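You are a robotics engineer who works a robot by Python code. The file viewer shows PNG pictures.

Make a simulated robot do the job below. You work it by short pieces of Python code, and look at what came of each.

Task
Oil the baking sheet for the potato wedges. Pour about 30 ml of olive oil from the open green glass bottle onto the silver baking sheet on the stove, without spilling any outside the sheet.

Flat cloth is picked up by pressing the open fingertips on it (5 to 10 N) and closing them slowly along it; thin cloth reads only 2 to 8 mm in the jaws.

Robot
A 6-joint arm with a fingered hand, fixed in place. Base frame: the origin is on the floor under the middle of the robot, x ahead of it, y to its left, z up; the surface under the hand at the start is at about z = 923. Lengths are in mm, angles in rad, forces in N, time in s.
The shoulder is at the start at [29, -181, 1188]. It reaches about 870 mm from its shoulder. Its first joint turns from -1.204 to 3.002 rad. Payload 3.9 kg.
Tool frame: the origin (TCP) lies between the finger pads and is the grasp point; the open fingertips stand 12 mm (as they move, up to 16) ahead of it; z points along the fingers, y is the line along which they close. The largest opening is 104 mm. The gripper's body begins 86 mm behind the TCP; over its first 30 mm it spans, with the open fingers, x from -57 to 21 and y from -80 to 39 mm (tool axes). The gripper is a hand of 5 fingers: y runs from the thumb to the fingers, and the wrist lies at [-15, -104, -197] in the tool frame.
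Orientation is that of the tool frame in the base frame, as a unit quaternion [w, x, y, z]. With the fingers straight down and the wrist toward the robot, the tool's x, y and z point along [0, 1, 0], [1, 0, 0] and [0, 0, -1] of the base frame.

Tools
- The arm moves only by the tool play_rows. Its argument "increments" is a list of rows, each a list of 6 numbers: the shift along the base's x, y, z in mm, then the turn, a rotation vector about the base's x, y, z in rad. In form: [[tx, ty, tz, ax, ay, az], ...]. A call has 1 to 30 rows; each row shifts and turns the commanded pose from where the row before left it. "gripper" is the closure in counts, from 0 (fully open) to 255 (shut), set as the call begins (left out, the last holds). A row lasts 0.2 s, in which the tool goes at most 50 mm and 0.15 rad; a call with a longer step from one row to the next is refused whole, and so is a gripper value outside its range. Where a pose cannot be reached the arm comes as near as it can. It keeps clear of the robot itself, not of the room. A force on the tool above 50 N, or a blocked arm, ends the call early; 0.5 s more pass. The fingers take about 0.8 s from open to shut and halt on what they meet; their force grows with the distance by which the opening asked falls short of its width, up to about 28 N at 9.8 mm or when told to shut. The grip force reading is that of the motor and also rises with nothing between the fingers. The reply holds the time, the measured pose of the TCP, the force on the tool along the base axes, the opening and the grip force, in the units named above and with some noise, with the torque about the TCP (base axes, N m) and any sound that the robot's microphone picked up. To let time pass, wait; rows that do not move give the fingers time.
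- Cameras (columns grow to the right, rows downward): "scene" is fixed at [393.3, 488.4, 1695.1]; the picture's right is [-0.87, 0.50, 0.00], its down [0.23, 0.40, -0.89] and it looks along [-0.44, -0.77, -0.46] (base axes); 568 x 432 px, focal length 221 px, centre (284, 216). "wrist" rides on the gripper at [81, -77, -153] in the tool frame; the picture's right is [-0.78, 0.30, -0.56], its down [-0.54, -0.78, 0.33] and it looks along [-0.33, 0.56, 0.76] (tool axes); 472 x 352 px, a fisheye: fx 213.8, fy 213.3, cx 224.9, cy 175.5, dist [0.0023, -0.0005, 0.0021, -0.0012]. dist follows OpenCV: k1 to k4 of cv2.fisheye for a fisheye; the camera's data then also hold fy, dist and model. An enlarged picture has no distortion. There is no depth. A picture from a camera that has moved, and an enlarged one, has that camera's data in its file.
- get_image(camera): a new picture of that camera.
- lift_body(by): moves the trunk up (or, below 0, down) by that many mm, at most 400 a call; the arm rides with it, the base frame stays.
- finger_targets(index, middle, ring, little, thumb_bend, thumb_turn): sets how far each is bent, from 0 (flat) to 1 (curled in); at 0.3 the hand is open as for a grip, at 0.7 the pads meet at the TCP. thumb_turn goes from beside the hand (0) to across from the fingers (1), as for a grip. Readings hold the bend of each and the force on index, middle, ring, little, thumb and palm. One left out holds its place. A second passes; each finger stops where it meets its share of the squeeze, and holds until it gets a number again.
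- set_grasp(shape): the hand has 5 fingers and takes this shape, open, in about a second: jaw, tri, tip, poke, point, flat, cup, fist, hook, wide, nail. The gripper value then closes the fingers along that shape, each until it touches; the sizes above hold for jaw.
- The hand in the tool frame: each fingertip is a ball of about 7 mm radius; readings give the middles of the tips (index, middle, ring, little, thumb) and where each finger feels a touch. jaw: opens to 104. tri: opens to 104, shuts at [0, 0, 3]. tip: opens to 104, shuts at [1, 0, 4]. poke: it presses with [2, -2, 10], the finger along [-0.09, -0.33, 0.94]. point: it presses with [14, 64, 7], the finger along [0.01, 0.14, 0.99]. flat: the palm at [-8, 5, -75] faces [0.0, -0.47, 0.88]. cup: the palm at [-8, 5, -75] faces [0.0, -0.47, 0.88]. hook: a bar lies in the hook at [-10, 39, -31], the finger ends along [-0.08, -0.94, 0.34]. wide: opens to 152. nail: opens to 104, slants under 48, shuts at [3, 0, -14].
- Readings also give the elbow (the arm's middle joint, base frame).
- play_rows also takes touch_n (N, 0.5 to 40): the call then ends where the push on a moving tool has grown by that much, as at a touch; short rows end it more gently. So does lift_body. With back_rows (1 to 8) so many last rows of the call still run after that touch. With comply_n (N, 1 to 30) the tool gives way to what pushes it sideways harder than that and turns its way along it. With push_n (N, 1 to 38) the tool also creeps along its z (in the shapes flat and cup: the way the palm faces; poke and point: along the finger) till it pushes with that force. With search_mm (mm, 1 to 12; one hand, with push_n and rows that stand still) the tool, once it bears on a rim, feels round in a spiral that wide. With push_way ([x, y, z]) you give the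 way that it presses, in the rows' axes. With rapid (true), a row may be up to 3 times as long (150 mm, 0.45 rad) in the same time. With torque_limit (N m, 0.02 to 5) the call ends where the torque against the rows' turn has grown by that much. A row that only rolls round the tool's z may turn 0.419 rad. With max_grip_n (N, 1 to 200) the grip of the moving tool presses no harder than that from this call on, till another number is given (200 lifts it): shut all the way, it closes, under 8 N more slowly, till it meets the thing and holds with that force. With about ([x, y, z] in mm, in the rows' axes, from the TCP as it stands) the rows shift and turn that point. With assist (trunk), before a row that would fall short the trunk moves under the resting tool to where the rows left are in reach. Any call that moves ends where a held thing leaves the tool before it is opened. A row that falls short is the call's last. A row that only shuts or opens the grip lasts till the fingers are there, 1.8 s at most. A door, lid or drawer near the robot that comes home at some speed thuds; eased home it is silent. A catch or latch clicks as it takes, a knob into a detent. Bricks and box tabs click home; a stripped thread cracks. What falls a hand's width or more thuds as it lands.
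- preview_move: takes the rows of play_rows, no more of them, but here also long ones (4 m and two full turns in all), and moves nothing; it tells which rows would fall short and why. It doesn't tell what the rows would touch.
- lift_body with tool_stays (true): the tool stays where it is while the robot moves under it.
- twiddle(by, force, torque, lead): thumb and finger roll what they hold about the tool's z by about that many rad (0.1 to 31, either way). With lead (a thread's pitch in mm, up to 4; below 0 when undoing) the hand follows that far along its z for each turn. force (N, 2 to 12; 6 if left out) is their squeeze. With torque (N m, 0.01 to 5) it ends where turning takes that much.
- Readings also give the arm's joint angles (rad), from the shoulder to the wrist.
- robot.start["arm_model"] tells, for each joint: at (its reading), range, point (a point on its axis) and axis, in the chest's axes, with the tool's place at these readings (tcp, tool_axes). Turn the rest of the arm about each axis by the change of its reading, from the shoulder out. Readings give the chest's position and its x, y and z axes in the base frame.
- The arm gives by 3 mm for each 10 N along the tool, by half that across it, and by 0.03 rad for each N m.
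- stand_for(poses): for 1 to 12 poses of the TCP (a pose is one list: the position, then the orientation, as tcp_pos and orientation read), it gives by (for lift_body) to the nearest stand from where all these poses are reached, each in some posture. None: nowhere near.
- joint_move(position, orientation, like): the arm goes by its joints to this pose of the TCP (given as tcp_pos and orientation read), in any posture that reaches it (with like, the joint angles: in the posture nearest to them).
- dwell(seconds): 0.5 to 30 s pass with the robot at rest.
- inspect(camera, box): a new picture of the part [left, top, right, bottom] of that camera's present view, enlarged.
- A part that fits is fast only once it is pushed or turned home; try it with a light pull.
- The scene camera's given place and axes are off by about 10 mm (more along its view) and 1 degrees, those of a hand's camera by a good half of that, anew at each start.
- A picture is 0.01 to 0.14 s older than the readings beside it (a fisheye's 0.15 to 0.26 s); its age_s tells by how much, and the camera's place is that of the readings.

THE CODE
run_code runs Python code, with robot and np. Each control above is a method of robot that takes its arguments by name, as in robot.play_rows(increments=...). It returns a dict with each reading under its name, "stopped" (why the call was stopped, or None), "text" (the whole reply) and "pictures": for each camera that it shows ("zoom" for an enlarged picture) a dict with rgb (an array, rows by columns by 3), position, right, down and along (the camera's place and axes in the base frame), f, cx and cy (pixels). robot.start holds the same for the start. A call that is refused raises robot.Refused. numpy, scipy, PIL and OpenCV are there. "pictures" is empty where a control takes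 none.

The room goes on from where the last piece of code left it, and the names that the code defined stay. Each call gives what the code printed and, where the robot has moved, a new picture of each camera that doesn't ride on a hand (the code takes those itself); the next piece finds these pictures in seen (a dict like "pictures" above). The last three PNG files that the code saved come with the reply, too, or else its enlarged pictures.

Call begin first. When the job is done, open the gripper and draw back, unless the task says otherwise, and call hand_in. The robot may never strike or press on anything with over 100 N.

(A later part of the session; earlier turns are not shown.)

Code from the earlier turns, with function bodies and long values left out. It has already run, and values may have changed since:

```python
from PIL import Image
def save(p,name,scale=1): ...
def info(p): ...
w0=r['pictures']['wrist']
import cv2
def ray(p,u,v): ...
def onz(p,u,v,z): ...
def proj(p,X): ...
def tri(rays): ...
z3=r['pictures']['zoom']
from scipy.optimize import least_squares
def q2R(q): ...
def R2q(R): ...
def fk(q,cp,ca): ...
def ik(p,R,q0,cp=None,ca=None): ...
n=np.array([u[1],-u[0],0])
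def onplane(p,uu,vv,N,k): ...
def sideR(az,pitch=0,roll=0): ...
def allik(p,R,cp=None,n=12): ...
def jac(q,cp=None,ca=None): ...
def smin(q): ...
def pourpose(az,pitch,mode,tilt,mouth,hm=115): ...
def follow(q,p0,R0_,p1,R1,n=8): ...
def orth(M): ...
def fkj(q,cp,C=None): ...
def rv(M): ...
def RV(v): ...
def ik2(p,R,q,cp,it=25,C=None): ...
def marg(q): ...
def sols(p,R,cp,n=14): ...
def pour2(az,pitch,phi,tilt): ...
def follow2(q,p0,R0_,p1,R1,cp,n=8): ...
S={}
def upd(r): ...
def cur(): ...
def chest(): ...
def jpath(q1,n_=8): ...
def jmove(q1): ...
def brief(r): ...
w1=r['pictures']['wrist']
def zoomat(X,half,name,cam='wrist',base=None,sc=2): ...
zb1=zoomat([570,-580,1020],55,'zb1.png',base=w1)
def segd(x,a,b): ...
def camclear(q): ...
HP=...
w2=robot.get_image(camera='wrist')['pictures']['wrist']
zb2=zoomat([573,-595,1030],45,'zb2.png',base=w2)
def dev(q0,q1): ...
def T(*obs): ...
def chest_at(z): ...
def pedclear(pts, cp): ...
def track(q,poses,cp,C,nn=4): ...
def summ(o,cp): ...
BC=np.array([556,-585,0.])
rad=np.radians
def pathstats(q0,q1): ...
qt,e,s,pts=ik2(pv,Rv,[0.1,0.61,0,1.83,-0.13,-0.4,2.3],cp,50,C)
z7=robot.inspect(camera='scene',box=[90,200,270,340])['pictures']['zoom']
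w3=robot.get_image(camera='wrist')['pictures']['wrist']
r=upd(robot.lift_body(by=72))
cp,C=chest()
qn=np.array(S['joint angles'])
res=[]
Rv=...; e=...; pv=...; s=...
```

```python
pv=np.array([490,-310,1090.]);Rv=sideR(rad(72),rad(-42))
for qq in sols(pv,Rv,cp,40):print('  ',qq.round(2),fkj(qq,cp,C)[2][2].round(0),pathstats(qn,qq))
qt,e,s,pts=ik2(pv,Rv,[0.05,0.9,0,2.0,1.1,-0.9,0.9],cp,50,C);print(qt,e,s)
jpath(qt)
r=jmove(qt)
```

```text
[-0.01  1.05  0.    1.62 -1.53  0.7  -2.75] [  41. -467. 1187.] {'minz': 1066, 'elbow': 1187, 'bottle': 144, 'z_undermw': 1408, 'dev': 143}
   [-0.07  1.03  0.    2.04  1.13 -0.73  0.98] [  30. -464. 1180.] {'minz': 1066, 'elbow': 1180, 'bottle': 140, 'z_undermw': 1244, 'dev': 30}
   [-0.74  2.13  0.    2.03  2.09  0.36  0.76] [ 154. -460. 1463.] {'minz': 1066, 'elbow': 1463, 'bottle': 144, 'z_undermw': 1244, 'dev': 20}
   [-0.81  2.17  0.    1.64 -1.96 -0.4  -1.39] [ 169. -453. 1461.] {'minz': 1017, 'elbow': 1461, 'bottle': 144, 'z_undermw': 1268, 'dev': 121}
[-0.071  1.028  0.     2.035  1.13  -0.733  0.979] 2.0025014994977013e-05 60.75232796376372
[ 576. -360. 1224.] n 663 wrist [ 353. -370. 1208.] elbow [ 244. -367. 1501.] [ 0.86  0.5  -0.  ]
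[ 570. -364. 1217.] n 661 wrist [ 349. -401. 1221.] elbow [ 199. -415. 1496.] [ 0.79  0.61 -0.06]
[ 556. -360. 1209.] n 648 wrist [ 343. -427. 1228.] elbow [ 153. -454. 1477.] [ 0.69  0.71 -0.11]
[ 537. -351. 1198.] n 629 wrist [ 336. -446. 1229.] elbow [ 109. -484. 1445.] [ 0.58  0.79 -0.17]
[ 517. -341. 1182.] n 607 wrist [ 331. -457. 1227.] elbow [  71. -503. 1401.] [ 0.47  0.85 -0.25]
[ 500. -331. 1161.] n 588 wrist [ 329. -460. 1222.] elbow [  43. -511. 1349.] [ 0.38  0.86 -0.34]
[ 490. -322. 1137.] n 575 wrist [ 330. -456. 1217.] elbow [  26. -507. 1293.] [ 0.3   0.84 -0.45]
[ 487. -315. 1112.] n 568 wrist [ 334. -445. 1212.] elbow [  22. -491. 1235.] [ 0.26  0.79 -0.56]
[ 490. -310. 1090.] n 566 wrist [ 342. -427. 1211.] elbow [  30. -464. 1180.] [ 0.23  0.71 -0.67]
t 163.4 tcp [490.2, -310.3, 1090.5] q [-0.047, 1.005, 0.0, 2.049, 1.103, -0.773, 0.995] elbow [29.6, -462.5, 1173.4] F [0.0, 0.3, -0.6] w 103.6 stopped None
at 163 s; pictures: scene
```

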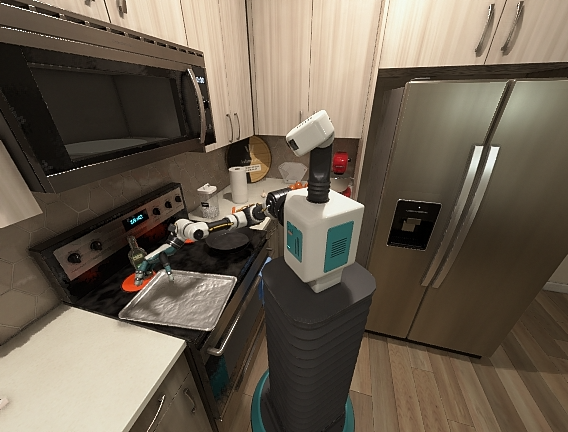

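```python
def rows_to(p0,R0_,p1,R1,v=15,w=0.06,ease=True):
    d=np.array(p1,float)-p0;a=rv(R1@R0_.T)
    N=int(np.ceil(max(np.linalg.norm(d)/v,np.linalg.norm(a)/w,1)))
    if ease and N>=3:
        N+=2;wt=np.ones(N);wt[[0,-1]]=0.33;wt[[1,-2]]=0.67
    else: wt=np.ones(N)
    wt/=wt.sum()
    return [[float(x) for x in np.r_[d*k,a*k]] for k in wt]
def sim(poses):
    cp,C=chest();q=np.array(S['joint angles']);p0,R0_=cur();pm,Rm,_,_=fkj(q,cp,C);off=pm-p0
    o=track(q,[(p0+off,R0_)]+[(np.array(p)+off,R) for p,R in poses],cp,C,8)
    s={k:float(v) for k,v in summ(o,cp).items()}
    mb=1e9;mz=1e9
    for x in o:
        p,R,pts,_=fkj(x[0],cp,C);X=p-off+HP@R.T;mz=min(mz,X[:,2].min());mb=min(mb,min(segd(y,BC+[0,0,923.],BC+[0,0,1150.]) for y in X))
    s['hand_z']=round(mz);s['bottle']=round(mb);print('sim',s,o[-1][0].round(2));return s
def play(rows,**kw):
    for i in range(0,len(rows),30):
        r=upd(robot.play_rows(increments=rows[i:i+30],**kw))
        if r['stopped']:break
    brief(r);return r
def goto(p1,R1,v=15,w=0.06,check=True,**kw):
    p0,R0_=cur();rows=rows_to(p0,R0_,p1,R1,v,w)
    if check:
        s=sim([(p1,R1)]);assert s['e']<1.5 and s['ez']>995 and s['wz']>985,'sim fail'
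        t=robot.preview_move(increments=rows_to(p0,R0_,p1,R1,40,0.12,False))['text']
        if 'would fall short' in t: print(t);raise Exception('preview short')
    r=play(rows,**kw);p,R=cur();print('err',(p-p1).round(1),np.degrees(rv(R@R1.T)).round(2));return r
sim([([480,-360,1110],sideR(rad(20),rad(-30))),([450,-400,1110],sideR(rad(-20),rad(-30)))])
goto([480,-360,1110],sideR(rad(20),rad(-30)))
w4=robot.get_image(camera='wrist')['pictures']['wrist'];save(w4,'w4.png',2)
goto([470,-400,1110],sideR(rad(-20),rad(-25)))
w5=robot.get_image(camera='wrist')['pictures']['wrist'];save(w5,'w5.png',2)
```

```text
sim {'e': 0.0, 's': 43.0, 'ped': 51.0, 'ez': 1023.0, 'wz': 1199.0, 'q4': 2.21, 'q6': 1.43, 'm': 0.3, 'hand_z': 1066, 'bottle': 160} [ 0.09  0.09  0.    2.03 -0.88 -1.43  2.12]
sim {'e': 0.0, 's': 43.0, 'ped': 141.0, 'ez': 1064.0, 'wz': 1199.0, 'q4': 2.21, 'q6': 1.06, 'm': 0.3, 'hand_z': 1066, 'bottle': 164} [-0.14  0.53  0.    2.21 -0.17 -1.06  1.98]
t 167.4 tcp [481.0, -360.1, 1109.2] q [-0.138, 0.529, 0.0, 2.203, -0.166, -1.063, 1.977] elbow [-0.2, -347.5, 1063.5] F [0.1, 0.0, 0.9] w 103.6 stopped None
err [ 1.  -0.1 -0.8] [-0.05  0.2   0.06]
sim {'e': 0.0, 's': 68.0, 'ped': 51.0, 'ez': 1024.0, 'wz': 1183.0, 'q4': 2.2, 'q6': 1.32, 'm': 0.31, 'hand_z': 1076, 'bottle': 153} [ 0.09  0.08  0.    1.95 -0.93 -1.32  2.24]
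t 170.6 tcp [470.2, -399.4, 1110.8] q [0.093, 0.086, 0.0, 1.946, -0.935, -1.321, 2.244] elbow [71.2, -211.2, 1022.7] F [0.3, 0.2, -0.2] w 103.6 stopped None
err [0.2 0.6 0.8] [-0.18  0.07 -0.05]
at 171 s; pictures: scene, w4.png, w5.png
```

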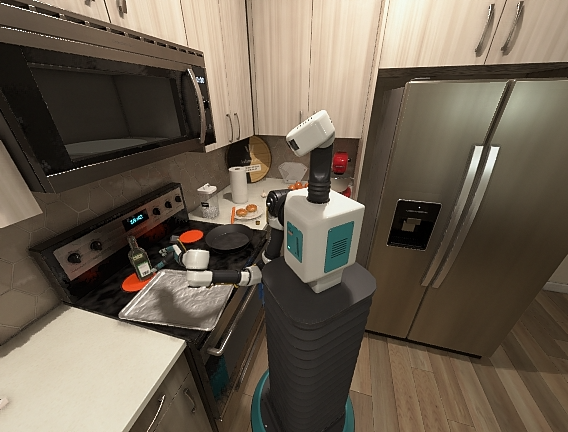

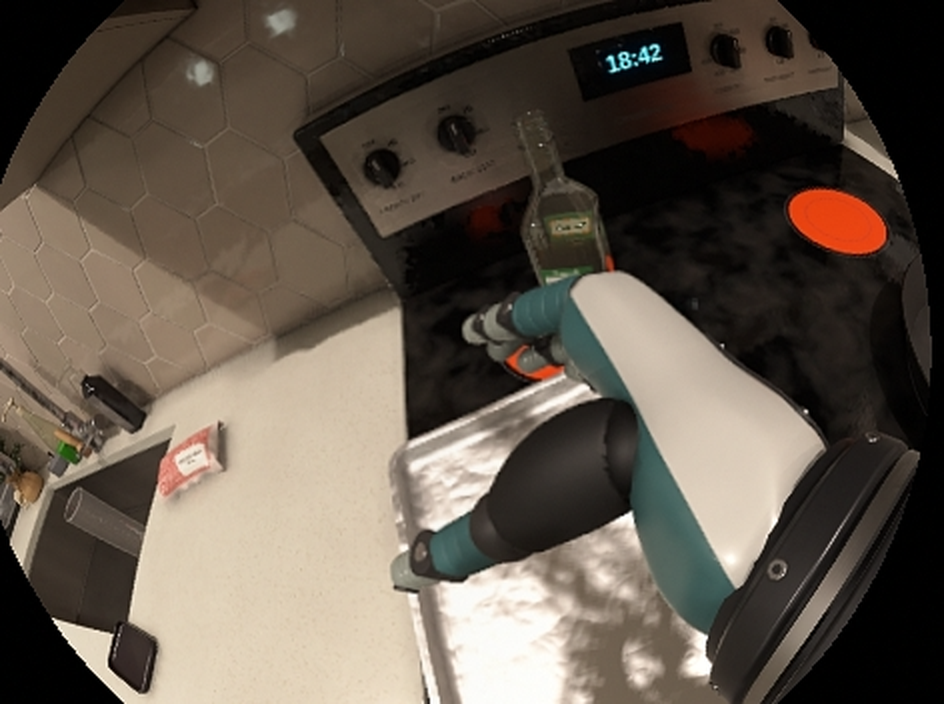

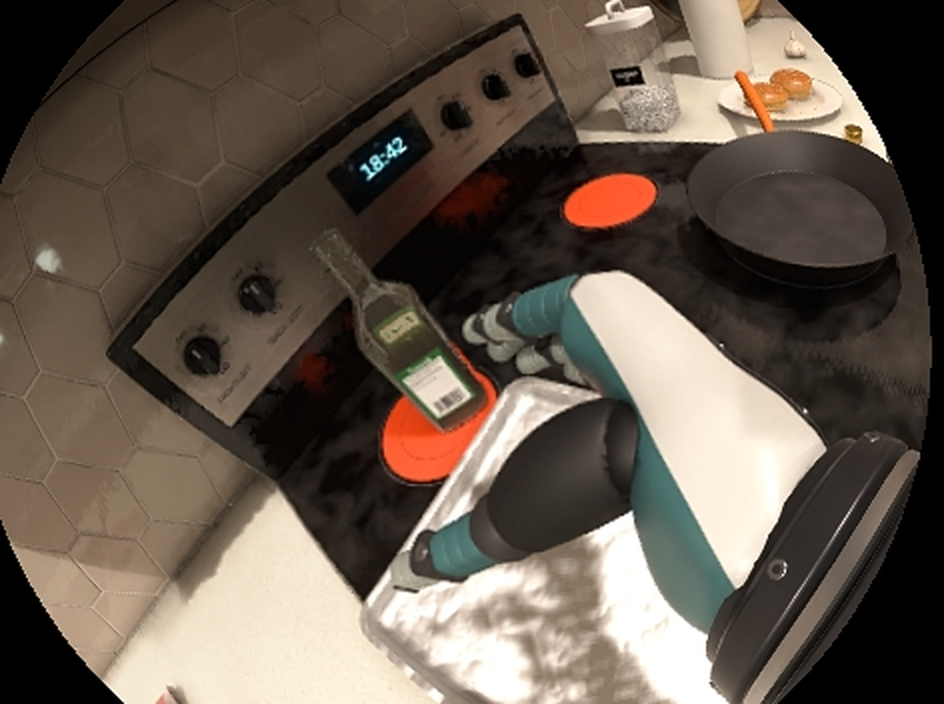

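```python
def snap(name=None,sc=2):
    w=robot.get_image(camera='wrist')['pictures']['wrist']
    if name:save(w,name,sc)
    return w
POSE={}
zb5=zoomat(BC+[0,0,1040],62,'zb5.png',base=w5);POSE['zb5']=cur()
goto([400,-500,1075],sideR(rad(-12),rad(-30)))
w6=snap('w6.png');zb6=zoomat(BC+[0,0,1040],66,'zb6.png',base=w6);POSE['zb6']=cur()
```

```text
sim {'e': 0.0, 's': 41.0, 'ped': 51.0, 'ez': 1024.0, 'wz': 1162.0, 'q4': 2.11, 'q6': 1.36, 'm': 0.22, 'hand_z': 1044, 'bottle': 145} [-0.44  0.89  0.    2.11 -0.38 -1.33  2.78]
t 173.7 tcp [399.3, -500.9, 1073.4] q [-0.41, 0.846, 0.0, 2.101, -0.401, -1.328, 2.74] elbow [-51.0, -428.8, 1136.2] F [0.2, 0.3, -0.4] w 103.6 stopped None
err [-0.7 -0.9 -1.6] [ 0.12 -0.1  -0.38]
at 174 s; pictures: scene, zb5.png, w6.png, zb6.png
```

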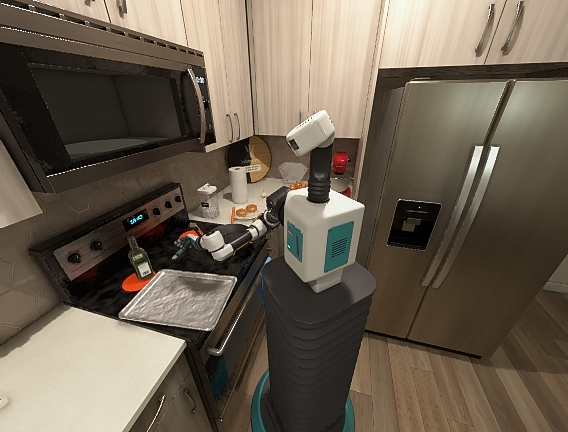

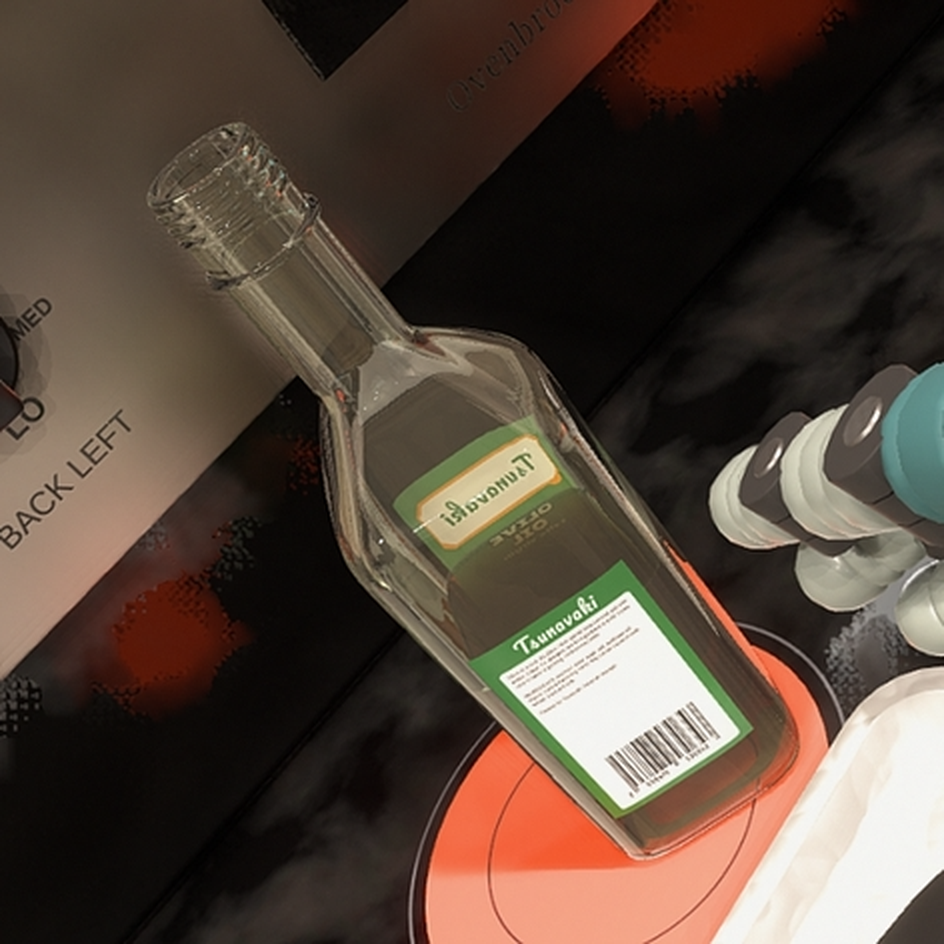

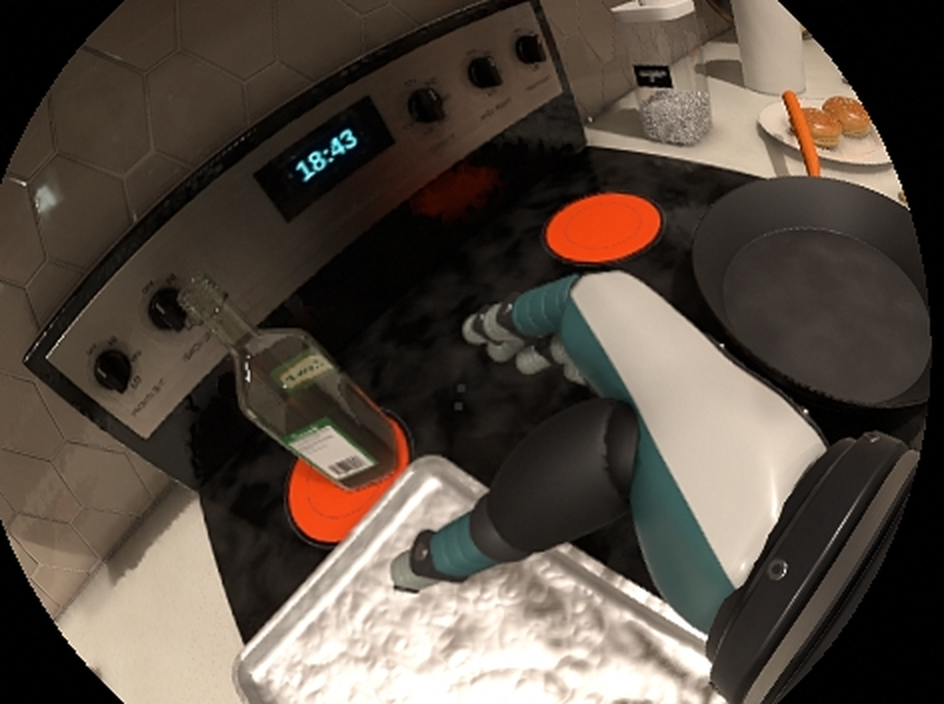

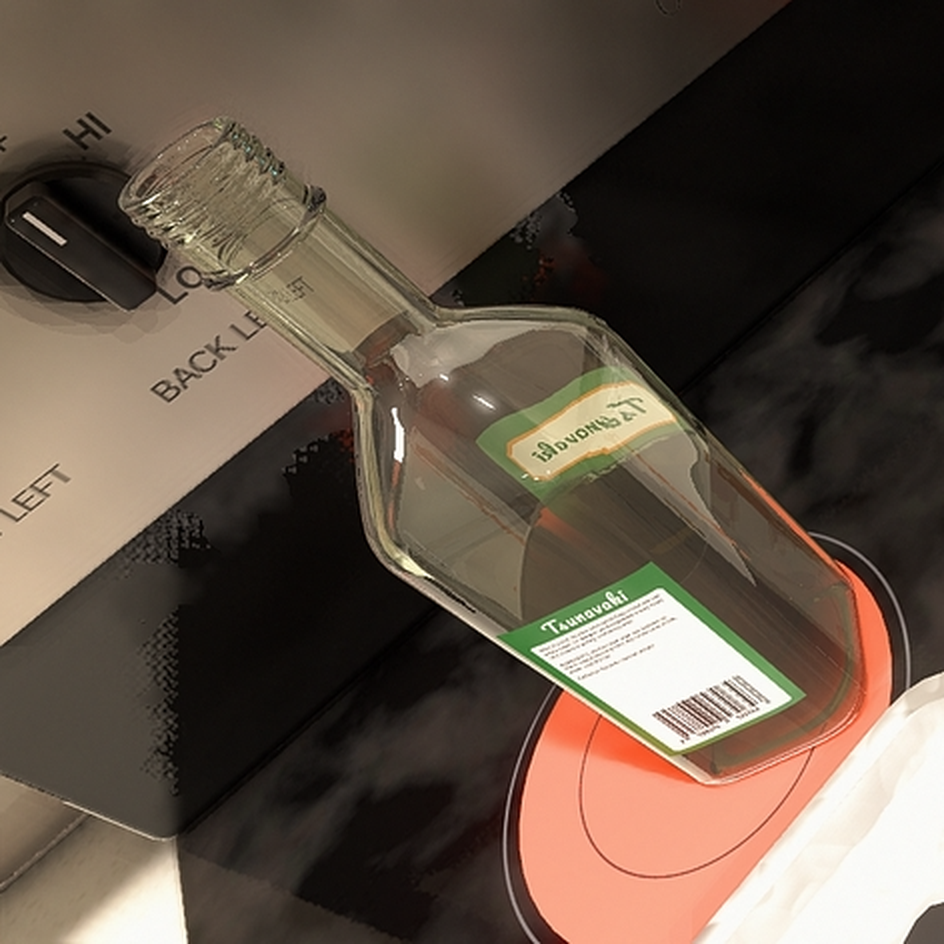

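```python
OBS={
'TL':[(zb5,468,660),(zb6,498,636),(zb2,374,567),(zb1,419,473),(z3,376,386)],
'TR':[(zb5,622,559),(zb6,652,561),(zb1,574,569),(z3,369,537)],
'BR':[(zb5,752,729),(zb6,805,696),(zb2,466,836),(z3,246,612)],
'BL':[(zb5,615,819),(zb6,672,757)],
'mouth':[(zb5,196,165),(zb6,172,164),(zb1,692,80),(zb2,649,169),(w3,672,91),(w4,527,116)],
'burner':[(w0,502,613),(w2,614,599),(w4,837,221),(w5,610,201),(w6,603,229)],
'disp':[(zb5,325,79),(w6,288,222),(w5,357,212),(w4,585,102),(w2,485,431),(w3,727,47),(w1,507,381)],
'pll':[(w1,271,371),(w2,269,417),(w3,554,263),(w4,385,238),(w5,227,426),(w6,147,438)],
'pul':[(w1,284,256),(w2,274,322),(w3,456,184),(w4,319,139),(w5,133,345),(w6,47,357)],
}
def corr(p,x):
    Rc=orth(np.array([p['right'],p['down'],p['along']],float).T)
    q=dict(p);R2=Rc@RV(x[3:6]);q['position']=np.array(p['position'])+Rc@x[:3];q['right'],q['down'],q['along']=R2.T
    return q
names=list(OBS)
def px(u_): return (u_+0.5)/2-0.5
def resid(x,verbose=False):
    out=[x[:3]/5,x[3:6]/0.01]
    for i,k in enumerate(names):
        X=x[6+3*i:9+3*i]
        for p,u_,v_ in OBS[k]:
            o,d=ray(corr(p,x),px(u_),px(v_));w=X-o;e=np.cross(w/np.linalg.norm(w),d)
            sg=0.002 if p.get('model')!='fisheye' else 0.004
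            out.append(e/sg)
            if verbose:print(k,round(np.linalg.norm(e)*np.linalg.norm(w),1),end='; ')
    return np.concatenate(out)
x0=np.r_[np.zeros(6),np.concatenate([tri([ray(p,u_/2,v_/2) for p,u_,v_ in OBS[k]])[0] for k in names])]
s=least_squares(resid,x0,loss='soft_l1');XC=s.x[:6];print(XC[:3],np.degrees(XC[3:]))
PT={k:s.x[6+3*i:9+3*i] for i,k in enumerate(names)}
for k in PT:print(k,PT[k].round(1),round(PT[k]@n))
resid(s.x,True);print()
e=(PT['TL']-PT['TR']+PT['BL']-PT['BR'])/2;print(np.degrees(np.arctan2(e[1],e[0])),np.linalg.norm(e))
lc=(PT['TL']+PT['TR']+PT['BL']+PT['BR'])/4;print(lc,lc-PT['mouth'])
```

```text
[-0.45  -3.808  8.068] [-0.224  0.091  0.71 ]
TL [ 570.2 -547.6 1023.3] 790
TR [ 527.2 -562.9 1022.8] 771
BR [ 527.3 -562.1  948.9] 770
BL [ 571.7 -548.2  947.2] 792
mouth [ 559.3 -585.3 1148.5] 809
burner [ 304.8 -847.3  918.1] 813
disp [ 597.4 -759.  1094.9] 959
pll [ 796.6 -559.4 1033.2] 960
pul [ 800.6 -560.8 1178.3] 963
TL 0.8; TL 0.4; TL 1.0; TL 1.2; TL 0.2; TR 0.3; TR 0.2; TR 0.4; TR 0.4; BR 0.3; BR 0.3; BR 0.9; BR 0.9; BL 0.5; BL 0.4; mouth 0.3; mouth 0.7; mouth 0.7; mouth 0.0; mouth 1.1; mouth 3.1; burner 0.5; burner 0.7; burner 5.3; burner 1.2; burner 2.2; disp 1.4; disp 1.1; disp 4.1; disp 3.1; disp 0.8; disp 1.1; disp 1.7; pll 3.7; pll 0.7; pll 11.8; pll 5.5; pll 5.2; pll 3.0; pul 2.5; pul 3.5; pul 1.2; pul 2.2; pul 3.6; pul 2.6; 
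18.453551701266466 46.02553371579745
[ 549.091 -555.196  985.544] [ -10.248   30.136 -162.978]
at 174 s; pictures: none, as the robot has not moved
```

```python
BC=np.array([559.3,-585.3,0]);YAW=rad(18.6)
def cc(p): return corr(p,XC)
def overlay(p,lines,name,sc=2,cor=True):
    im=np.array(Image.fromarray(p['rgb'].astype(np.uint8)).resize((p['rgb'].shape[1]*sc,p['rgb'].shape[0]*sc),Image.LANCZOS))
    q=cc(p) if cor else p
    for L,col in lines:
        uv=np.array([(proj(q,X)+0.5)*sc-0.5 for X in L])
        cv2.polylines(im,[np.round(uv*16).astype(np.int32)],False,col,1,cv2.LINE_AA,4)
    Image.fromarray(im).save(name)
def rsq(hw,r_,z,c=BC,yaw=YAW):
    pts=[]
    for k in range(4):
        cx,cy=[(1,1),(-1,1),(-1,-1),(1,-1)][k]
        for a_ in np.linspace(0,np.pi/2,6)+k*np.pi/2: pts.append([cx*(hw-r_)+r_*np.cos(a_),cy*(hw-r_)+r_*np.sin(a_),0])
    pts.append(pts[0]);return np.array(pts)@RV([0,0,yaw]).T+c+[0,0,z]
def circ(r_,z,c=BC): return np.array([[r_*np.cos(a_),r_*np.sin(a_),z] for a_ in np.linspace(0,2*np.pi,40)])+c
L=[(rsq(31.5,8,925),(0,255,255)),(rsq(31.5,8,1066),(0,255,255)),(circ(14,1148.5),(0,255,255)),(circ(13,1092),(0,255,255)),(circ(28,1025),(255,0,255))]
overlay(zb6,L,'o1.png');overlay(zb5,L,'o2.png')
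for nm,ob in [('back-y',[(w0,380,410),(w1,432,598),(w2,412,624),(w5,522,379),(w6,438,456)]),('back+y',[(w0,305,233),(w1,166,568),(w2,183,603),(w4,392,452),(w5,362,620),(w6,234,672)])]:
    print(nm,tri([ray(cc(p),u_/2,v_/2) for p,u_,v_ in ob]))
for uv in [(380,410),(82,550),(10,305),(305,233)]:print(onz(cc(w0),uv[0]/2,uv[1]/2,942))
```

```text
back-y (array([ 482.115, -566.454,  945.141]), [np.float64(8.118056366597758), np.float64(3.8588177811953734), np.float64(5.205304983627032), np.float64(1.947366996353822), np.float64(7.118693530104195)])
back+y (array([ 643.866, -358.825,  948.2  ]), [np.float64(4.206961999610845), np.float64(5.4307358492642805), np.float64(3.5674652449119266), np.float64(3.9310129613045928), np.float64(0.8814932232982443), np.float64(2.0968351175394293)])
[ 488.105 -560.756  942.   ]
[ 184.665 -332.091  942.   ]
[ 346.008 -115.004  942.   ]
[ 650.427 -362.029  942.   ]
at 174 s; pictures: o1.png, o2.png
```

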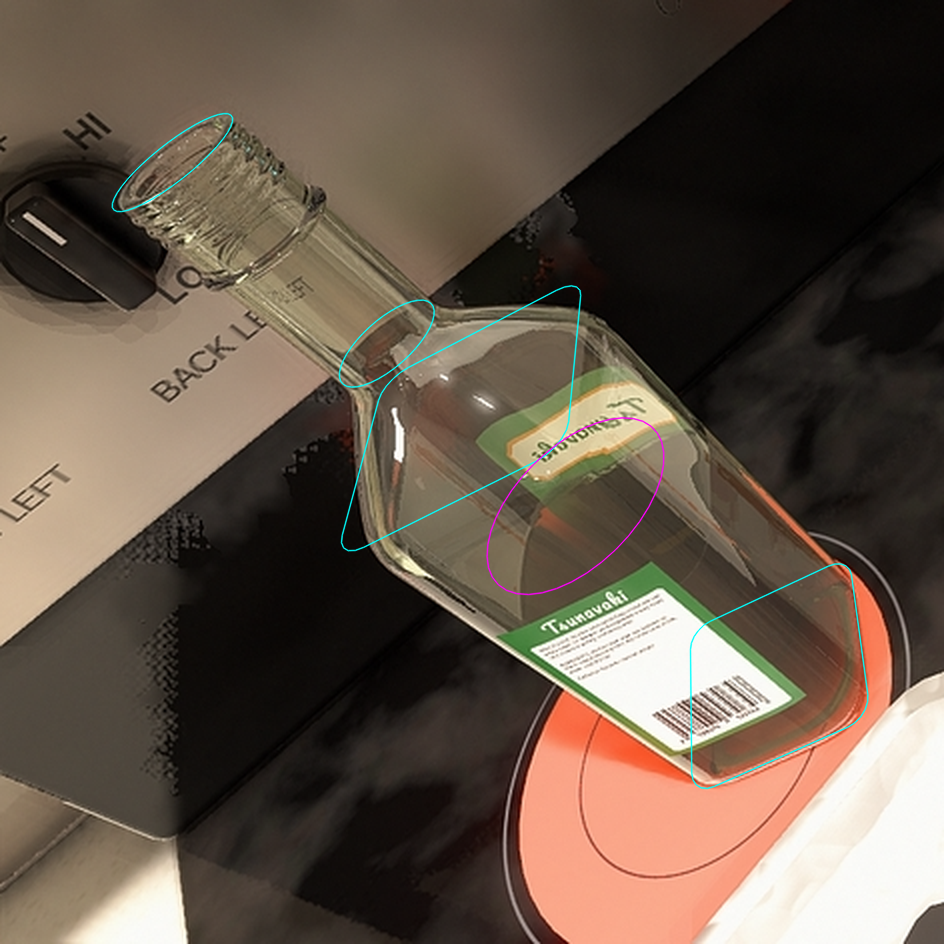

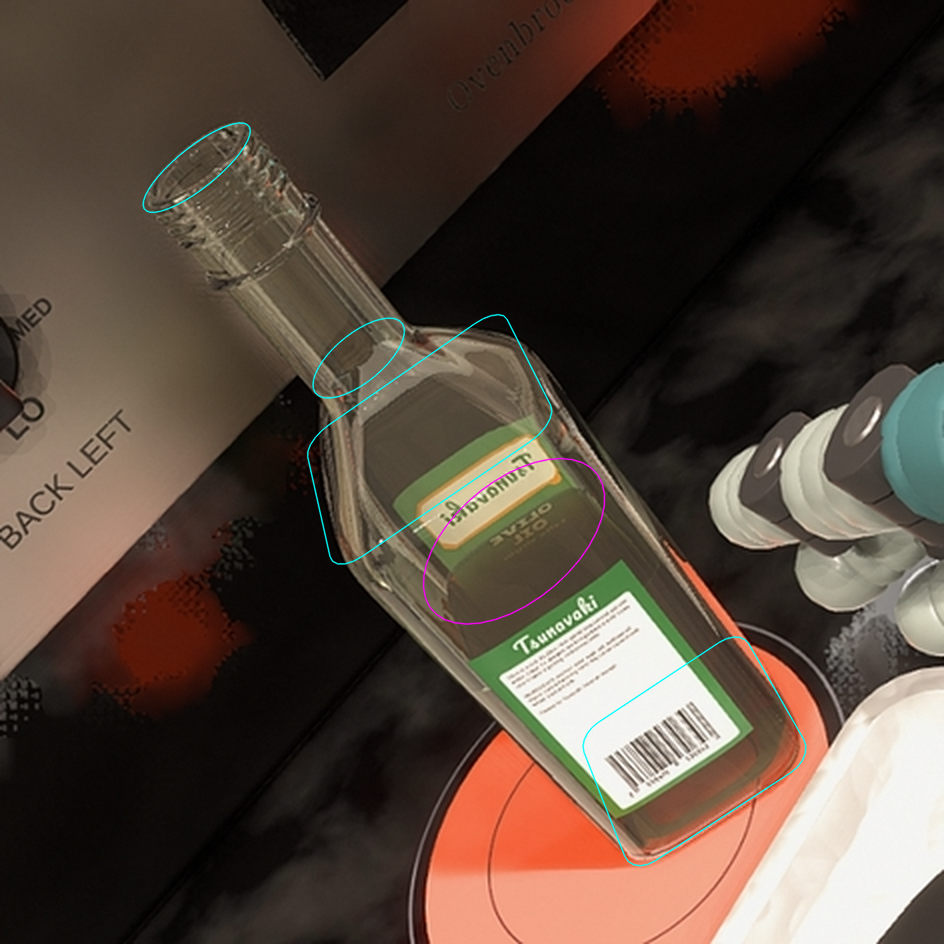

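```python
SC=np.array([417,-342,0.]);LA=np.array([np.cos(rad(-38)),np.sin(rad(-38)),0]);SA=np.array([-LA[1],LA[0],0])
PITCH=rad(-28)
def chain(poses,v=40,w=0.12):
    p0,R0_=cur();rows=[]
    for p1,R1 in poses:
        rows+=rows_to(p0,R0_,p1,R1,v,w,False);p0,R0_=np.array(p1,float),R1
    return rows
for az,phi,l,s_ in [(-18,55,40,25),(-18,55,60,15),(-10,55,50,25),(-10,50,60,15),(-25,55,70,10),(-5,55,50,35)]:
    Ru,d=pour2(rad(az),PITCH,rad(phi),0);m=SC+LA*l+SA*s_;pu=m-d*138+[0,0,1060]
    poses=[(pu,Ru)]+[(pu-[0,0,30*min(t,80)/80],pour2(rad(az),PITCH,rad(phi),rad(t))[0]) for t in (50,95)]
    print(az,phi,l,s_,pu.round(0));sim(poses)
    print('   ',robot.preview_move(increments=chain(poses,150,0.4))['text'].split('\n')[0])
```

```text
-18 55 40 25 [ 354. -430. 1060.]
sim {'e': 0.0, 's': 45.0, 'ped': 58.0, 'ez': 1020.0, 'wz': 1043.0, 'q4': 2.2, 'q6': 1.39, 'm': 0.25, 'hand_z': 971, 'bottle': 164} [-0.15  0.12  0.    1.7  -1.59 -1.32  1.28]
    every row is in reach
-18 55 60 15 [ 363. -450. 1060.]
sim {'e': 0.0, 's': 45.0, 'ped': 73.0, 'ez': 1022.0, 'wz': 1043.0, 'q4': 2.17, 'q6': 1.41, 'm': 0.25, 'hand_z': 971, 'bottle': 164} [-0.12  0.17  0.    1.66 -1.53 -1.32  1.28]
    every row is in reach
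-10 55 50 25 [ 374. -451. 1060.]
sim {'e': 0.0, 's': 45.0, 'ped': 84.0, 'ez': 1026.0, 'wz': 1043.0, 'q4': 2.18, 'q6': 1.33, 'm': 0.25, 'hand_z': 971, 'bottle': 164} [-0.18  0.22  0.    1.71 -1.5  -1.2   1.32]
    every row is in reach
-10 50 60 15 [ 368. -456. 1060.]
sim {'e': 0.0, 's': 45.0, 'ped': 78.0, 'ez': 1024.0, 'wz': 1061.0, 'q4': 2.19, 'q6': 1.37, 'm': 0.25, 'hand_z': 974, 'bottle': 164} [-0.13  0.2   0.    1.72 -1.41 -1.28  1.18]
    every row is in reach
-25 55 70 10 [ 359. -446. 1060.]
sim {'e': 0.0, 's': 45.0, 'ped': 63.0, 'ez': 1020.0, 'wz': 1043.0, 'q4': 2.13, 'q6': 1.49, 'm': 0.25, 'hand_z': 971, 'bottle': 164} [-0.06  0.13  0.    1.6  -1.56 -1.43  1.26]
    every row is in reach
-5 55 50 35 [ 389. -451. 1060.]
sim {'e': 0.0, 's': 45.0, 'ped': 90.0, 'ez': 1029.0, 'wz': 1043.0, 'q4': 2.16, 'q6': 1.33, 'm': 0.25, 'hand_z': 971, 'bottle': 164} [-0.19  0.25  0.    1.71 -1.49 -1.12  1.34]
    every row is in reach
at 174 s; pictures: scene
```

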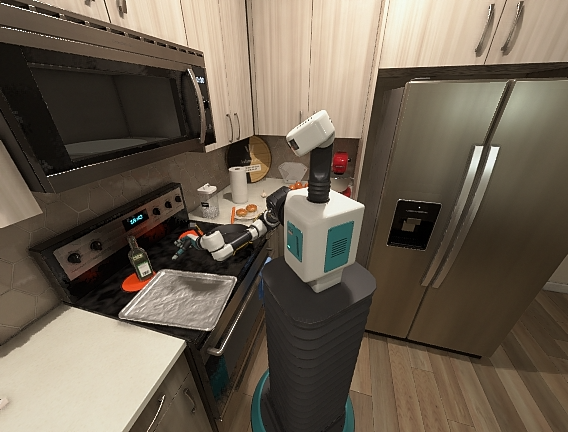

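```python
AZ=rad(-10);PHI=rad(55)
Ru,D=pour2(AZ,PITCH,PHI,0);MOUTH=SC+LA*40+SA*30;PU=MOUTH-D*138+[0,0,1070];print(PU,MOUTH)
def ppose(t): return PU-[0,0,40*np.clip((t-30)/45,0,1)],pour2(AZ,PITCH,PHI,rad(t))[0]
def weigh(k=2,s=30):
    F=[]
    for i in range(k):
        r=upd(robot.dwell(seconds=s));F.append(r['mean force'])
    F=np.array(F);print('t',r['time_s'],'Fz',F[:,2],'mean',F.mean(0).round(3));return F
goto(*ppose(0));E0=weigh(2)
goto(*ppose(30));goto(*ppose(75));goto(*ppose(85));E85=weigh(2)
w7=snap('w7.png')
z8=robot.inspect(camera='scene',box=[100,200,280,340])['pictures']['zoom'];save(z8,'z8.png',2)
```

```text
[ 369.41  -440.567 1070.   ] [ 466.99  -342.986    0.   ]
sim {'e': 0.0, 's': 45.0, 'ped': 157.0, 'ez': 1088.0, 'wz': 1151.0, 'q4': 2.23, 'q6': 1.33, 'm': 0.25, 'hand_z': 1038, 'bottle': 164} [-0.45  0.58  0.    2.23 -0.61 -1.3   2.59]
t 175.6 tcp [369.1, -441.1, 1070.9] q [-0.461, 0.597, 0.0, 2.231, -0.607, -1.299, 2.597] elbow [-83.3, -368.6, 1090.7] F [-0.1, 0.6, 0.1] w 103.6 stopped None
err [-0.3 -0.5  0.9] [0.01 0.27 0.22]
t 235.6 Fz [-0.01  0.01] mean [ 0.02 -0.01  0.  ]
sim {'e': 0.0, 's': 57.0, 'ped': 109.0, 'ez': 1043.0, 'wz': 1151.0, 'q4': 2.23, 'q6': 1.36, 'm': 0.28, 'hand_z': 1036, 'bottle': 203} [-0.28  0.35  0.    2.14 -0.86 -1.36  1.94]
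t 238.1 tcp [369.7, -439.5, 1069.2] q [-0.278, 0.351, 0.0, 2.138, -0.866, -1.353, 1.944] elbow [-48.1, -293.0, 1045.1] F [0.9, 0.0, -0.1] w 103.6 stopped None
err [ 0.3  1.1 -0.8] [-0.21 -0.17 -0.03]
sim {'e': 0.0, 's': 95.0, 'ped': 76.0, 'ez': 1027.0, 'wz': 1072.0, 'q4': 2.14, 'q6': 1.35, 'm': 0.37, 'hand_z': 971, 'bottle': 194} [-0.21  0.2   0.    1.83 -1.35 -1.23  1.49]
t 241.8 tcp [369.1, -440.0, 1030.4] q [-0.208, 0.199, 0.0, 1.82, -1.354, -1.23, 1.497] elbow [-27.6, -247.4, 1027.2] F [-0.3, 1.1, -0.3] w 103.6 stopped None
err [-0.3  0.6  0.4] [ 0.05 -0.07 -0.07]
sim {'e': 0.0, 's': 122.0, 'ped': 75.0, 'ez': 1026.0, 'wz': 1058.0, 'q4': 1.82, 'q6': 1.23, 'm': 0.6, 'hand_z': 970, 'bottle': 193} [-0.2   0.2   0.    1.77 -1.44 -1.22  1.4 ]
t 243.1 tcp [369.6, -440.5, 1029.6] q [-0.197, 0.195, 0.0, 1.77, -1.44, -1.218, 1.401] elbow [-23.1, -242.8, 1026.5] F [1.2, 0.6, 0.3] w 103.6 stopped None
err [ 0.2  0.1 -0.4] [ 0.18  0.12 -0.12]
t 303.1 Fz [-0.03 -0.01] mean [-0.01  -0.005 -0.02 ]
at 303 s; pictures: scene, w7.png, z8.png
```

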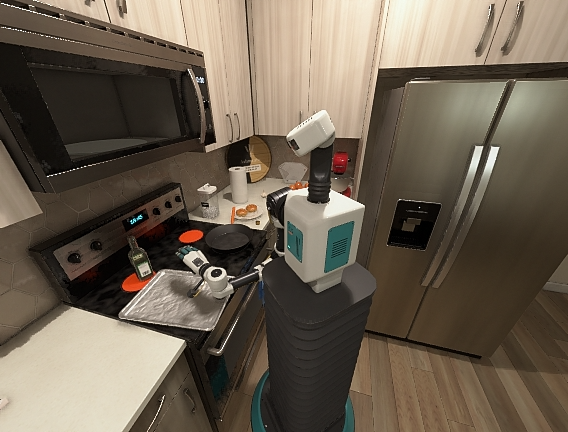

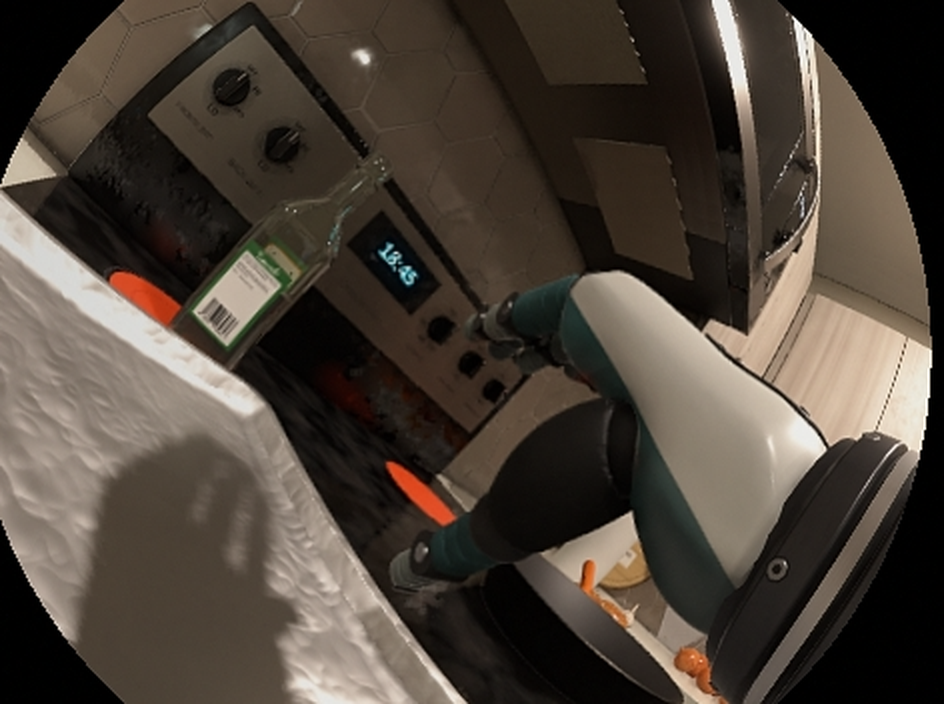

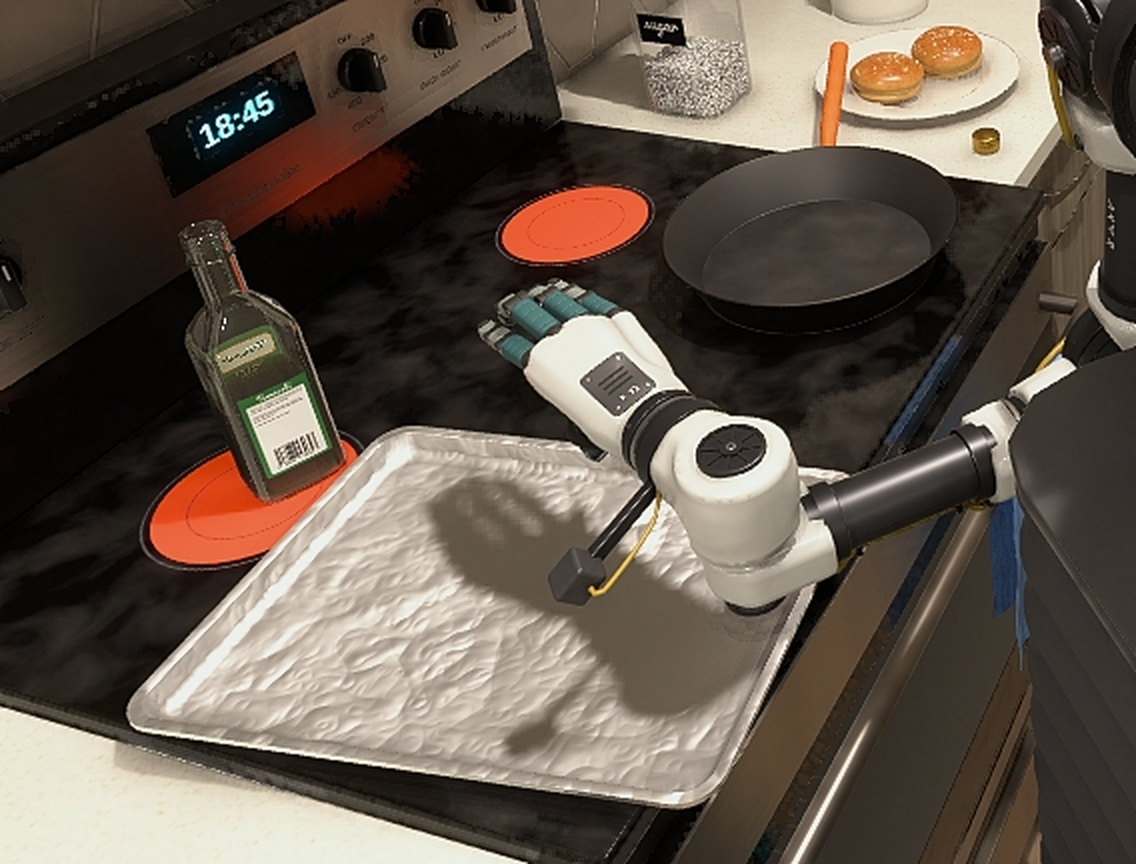

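```python
cp,C=chest();q=np.array(S['joint angles']);p,R,pts,J=fkj(q,cp,C);off=cur()[0]-p
W=pts[4]+off;a6=J[3:,4]/300;print(W,a6)
for k in [-120,-100,-80,-60,0,40,60]:print(k,(W+a6*k).round(0),(proj(z8,W+a6*k)*2).round(0))
print('scene offset check',(proj(z8,PT['mouth'])*2).round(0),(proj(z8,PT['BR'])*2).round(0), (proj(z8,w7['position'])*2).round(0),w7['position'])
goto(*ppose(75));goto(*ppose(30));goto(*ppose(0))
```

```text
[ 277.492 -238.17  1054.597] [-0.001  0.06   0.998]
-120 [ 278. -245.  935.] [773. 606.]
-100 [ 278. -244.  955.] [770. 586.]
-80 [ 278. -243.  975.] [767. 566.]
-60 [ 278. -242.  995.] [764. 546.]
0 [ 277. -238. 1055.] [753. 483.]
40 [ 277. -236. 1095.] [746. 438.]
60 [ 277. -235. 1114.] [743. 415.]
scene offset check [226. 232.] [349. 445.] [582. 552.] [ 386.4 -253.4 1034.8]
sim {'e': 0.0, 's': 122.0, 'ped': 75.0, 'ez': 1026.0, 'wz': 1059.0, 'q4': 1.82, 'q6': 1.23, 'm': 0.6, 'hand_z': 969, 'bottle': 192} [-0.21  0.2   0.    1.82 -1.34 -1.23  1.49]
t 304.4 tcp [371.1, -441.4, 1030.9] q [-0.204, 0.201, 0.0, 1.82, -1.351, -1.232, 1.491] elbow [-26.0, -250.6, 1023.8] F [0.2, 0.1, 0.6] w 103.6 stopped None
err [ 1.7 -0.8  0.9] [-0.1   0.16 -0.08]
sim {'e': 0.0, 's': 93.0, 'ped': 76.0, 'ez': 1027.0, 'wz': 1073.0, 'q4': 2.15, 'q6': 1.36, 'm': 0.37, 'hand_z': 972, 'bottle': 192} [-0.28  0.36  0.    2.15 -0.85 -1.36  1.95]
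t 307.9 tcp [368.8, -440.1, 1070.1] q [-0.284, 0.356, 0.0, 2.142, -0.864, -1.353, 1.953] elbow [-49.2, -295.0, 1044.2] F [-1.4, 0.4, 0.0] w 103.6 stopped None
err [-0.6  0.5  0.1] [-0.21 -0.27 -0.01]
sim {'e': 0.0, 's': 58.0, 'ped': 109.0, 'ez': 1044.0, 'wz': 1150.0, 'q4': 2.23, 'q6': 1.36, 'm': 0.29, 'hand_z': 1036, 'bottle': 204} [-0.46  0.6   0.    2.23 -0.61 -1.3   2.61]
t 310.4 tcp [369.2, -440.4, 1070.3] q [-0.459, 0.59, 0.0, 2.225, -0.614, -1.297, 2.602] elbow [-85.5, -366.5, 1088.2] F [0.7, 0.2, 0.3] w 103.6 stopped None
err [-0.2  0.2  0.3] [ 0.01  0.01 -0.03]
at 310 s; pictures: scene
```

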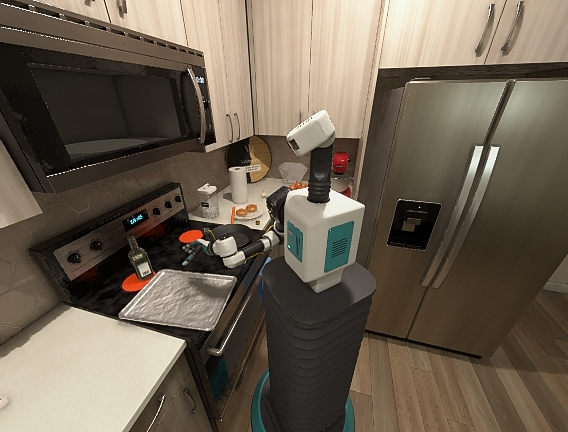

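```python
def capz(q,cp,C):
    p,R,pts,J=fkj(q,cp,C);a=J[3:,4]/300;hz=np.sqrt(1-a[2]**2)
    return min((pts[4]-105*a)[2]-35*hz,(pts[4]+45*a)[2]-42*hz,(pts[4]-75*a)[2]-42*hz)-4
cp,C=chest()
for az,phi,l,s_ in [(-10,55,40,30),(-10,45,55,20),(0,45,40,30),(-5,45,50,25),(5,40,45,30),(-5,48,45,25)]:
    Ru_,d=pour2(rad(az),PITCH,rad(phi),0);m=SC+LA*l+SA*s_;pu=m-d*138+[0,0,1070]
    poses=[cur(),(pu,Ru_)]+[(pu-[0,0,35*np.clip((t-30)/45,0,1)],pour2(rad(az),PITCH,rad(phi),rad(t))[0]) for t in (30,75,85,95)]
    o=track(np.array(S['joint angles']),poses,cp,C,4)
    print(az,phi,l,s_,pu.round(0),{k:float(v) for k,v in summ(o,cp).items()},'cap',[round(capz(o[i][0],cp,C)) for i in (-9,-5,-1)],o[-1][0].round(2))
# grasp approach check
Rg=sideR(YAW,PITCH);fw=np.array([np.cos(YAW),np.sin(YAW),0]);lf=np.array([-fw[1],fw[0],0])
PG=BC+fw*7+[0,0,1010]
for back,azb,up in [(85,8,15),(85,12,10),(85,18.6,10),(85,5,15)]:
    P1=PG-fw*back+[0,0,up]
    poses=[cur(),(P1-fw*25+lf*30+[0,0,20],sideR(rad(azb-5),PITCH)),(P1,sideR(rad(azb),PITCH)),(PG-fw*40,sideR(rad((azb+18.6*2)/3),PITCH)),(PG,Rg)]
    o=track(np.array(S['joint angles']),poses,cp,C,5)
    print(back,azb,{k:float(v) for k,v in summ(o,cp).items()},round(min(capz(x[0],cp,C) for x in o)),[x[0].round(2).tolist() for x in o[9::5]])
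```

```text
-10 55 40 30 [ 369. -441. 1070.] {'e': 0.0, 's': 59.0, 'ped': 79.0, 'ez': 1027.0, 'wz': 1046.0, 'q4': 2.22, 'q6': 1.36, 'm': 0.3} cap [963, 949, 933] [-0.2   0.21  0.    1.73 -1.51 -1.2   1.31]
-10 45 55 20 [ 360. -439. 1070.] {'e': 0.0, 's': 54.0, 'ped': 62.0, 'ez': 1021.0, 'wz': 1082.0, 'q4': 2.24, 'q6': 1.46, 'm': 0.27} cap [993, 982, 970] [-0.08  0.13  0.    1.74 -1.38 -1.38  1.04]
0 45 40 30 [ 369. -441. 1070.] {'e': 38.0, 's': 8.0, 'ped': 75.0, 'ez': 1024.0, 'wz': 1082.0, 'q4': 2.25, 'q6': 1.36, 'm': 0.0} cap [993, 982, 970] [-0.16  0.18  0.    1.82 -1.31 -1.23  1.05]
-5 45 50 25 [ 366. -442. 1070.] {'e': 0.0, 's': 36.0, 'ped': 69.0, 'ez': 1022.0, 'wz': 1082.0, 'q4': 2.24, 'q6': 1.41, 'm': 0.18} cap [993, 982, 970] [-0.11  0.16  0.    1.78 -1.34 -1.3   1.04]
5 40 45 30 [ 373. -444. 1070.] {'e': 74.6, 's': 9.0, 'ped': 161.0, 'ez': 1095.0, 'wz': 1138.0, 'q4': 2.31, 'q6': 1.83, 'm': 0.0} cap [1094, 1098, 1097] [-1.15  2.57  0.    2.2   0.72 -1.83  2.84]
-5 48 45 25 [ 367. -444. 1070.] {'e': 0.0, 's': 34.0, 'ped': 76.0, 'ez': 1025.0, 'wz': 1072.0, 'q4': 2.23, 'q6': 1.38, 'm': 0.16} cap [984, 973, 961] [-0.16  0.19  0.    1.78 -1.37 -1.24  1.12]
85 8 {'e': 57.0, 's': 17.0, 'ped': 161.0, 'ez': 1095.0, 'wz': 1089.0, 'q4': 2.22, 'q6': 1.29, 'm': 0.0} 984 [[-0.48, 1.14, 0.0, 1.63, -0.41, -0.65, 3.0], [-0.21, 0.94, 0.0, 1.4, -0.32, -0.41, 2.7], [0.02, 0.8, 0.0, 1.29, 0.0, -0.31, 2.14], [0.19, 0.72, 0.0, 1.22, 0.27, -0.33, 1.73]]
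85 12 {'e': 92.2, 's': 10.0, 'ped': 161.0, 'ez': 1095.0, 'wz': 1089.0, 'q4': 2.22, 'q6': 1.29, 'm': 0.0} 984 [[-0.52, 1.18, 0.0, 1.57, -0.5, -0.54, 3.0], [-0.21, 0.95, 0.0, 1.35, -0.33, -0.29, 2.7], [0.02, 0.8, 0.0, 1.29, 0.07, -0.29, 2.07], [0.19, 0.72, 0.0, 1.22, 0.27, -0.33, 1.73]]
85 18.6 {'e': 147.8, 's': 2.0, 'ped': 161.0, 'ez': 1095.0, 'wz': 1089.0, 'q4': 2.22, 'q6': 1.29, 'm': 0.0} 985 [[-0.56, 1.26, 0.0, 1.45, -0.74, -0.36, 3.0], [-0.21, 0.98, 0.0, 1.29, -0.27, -0.13, 2.63], [0.02, 0.82, 0.0, 1.29, 0.19, -0.27, 1.96], [0.19, 0.72, 0.0, 1.22, 0.27, -0.33, 1.73]]
85 5 {'e': 20.1, 's': 29.0, 'ped': 161.0, 'ez': 1095.0, 'wz': 1089.0, 'q4': 2.22, 'q6': 1.29, 'm': 0.0} 983 [[-0.43, 1.08, 0.0, 1.65, -0.37, -0.72, 2.99], [-0.19, 0.92, 0.0, 1.43, -0.32, -0.48, 2.69], [0.02, 0.79, 0.0, 1.29, -0.04, -0.32, 2.18], [0.19, 0.72, 0.0, 1.22, 0.27, -0.33, 1.73]]
at 310 s; pictures: none, as the robot has not moved
```

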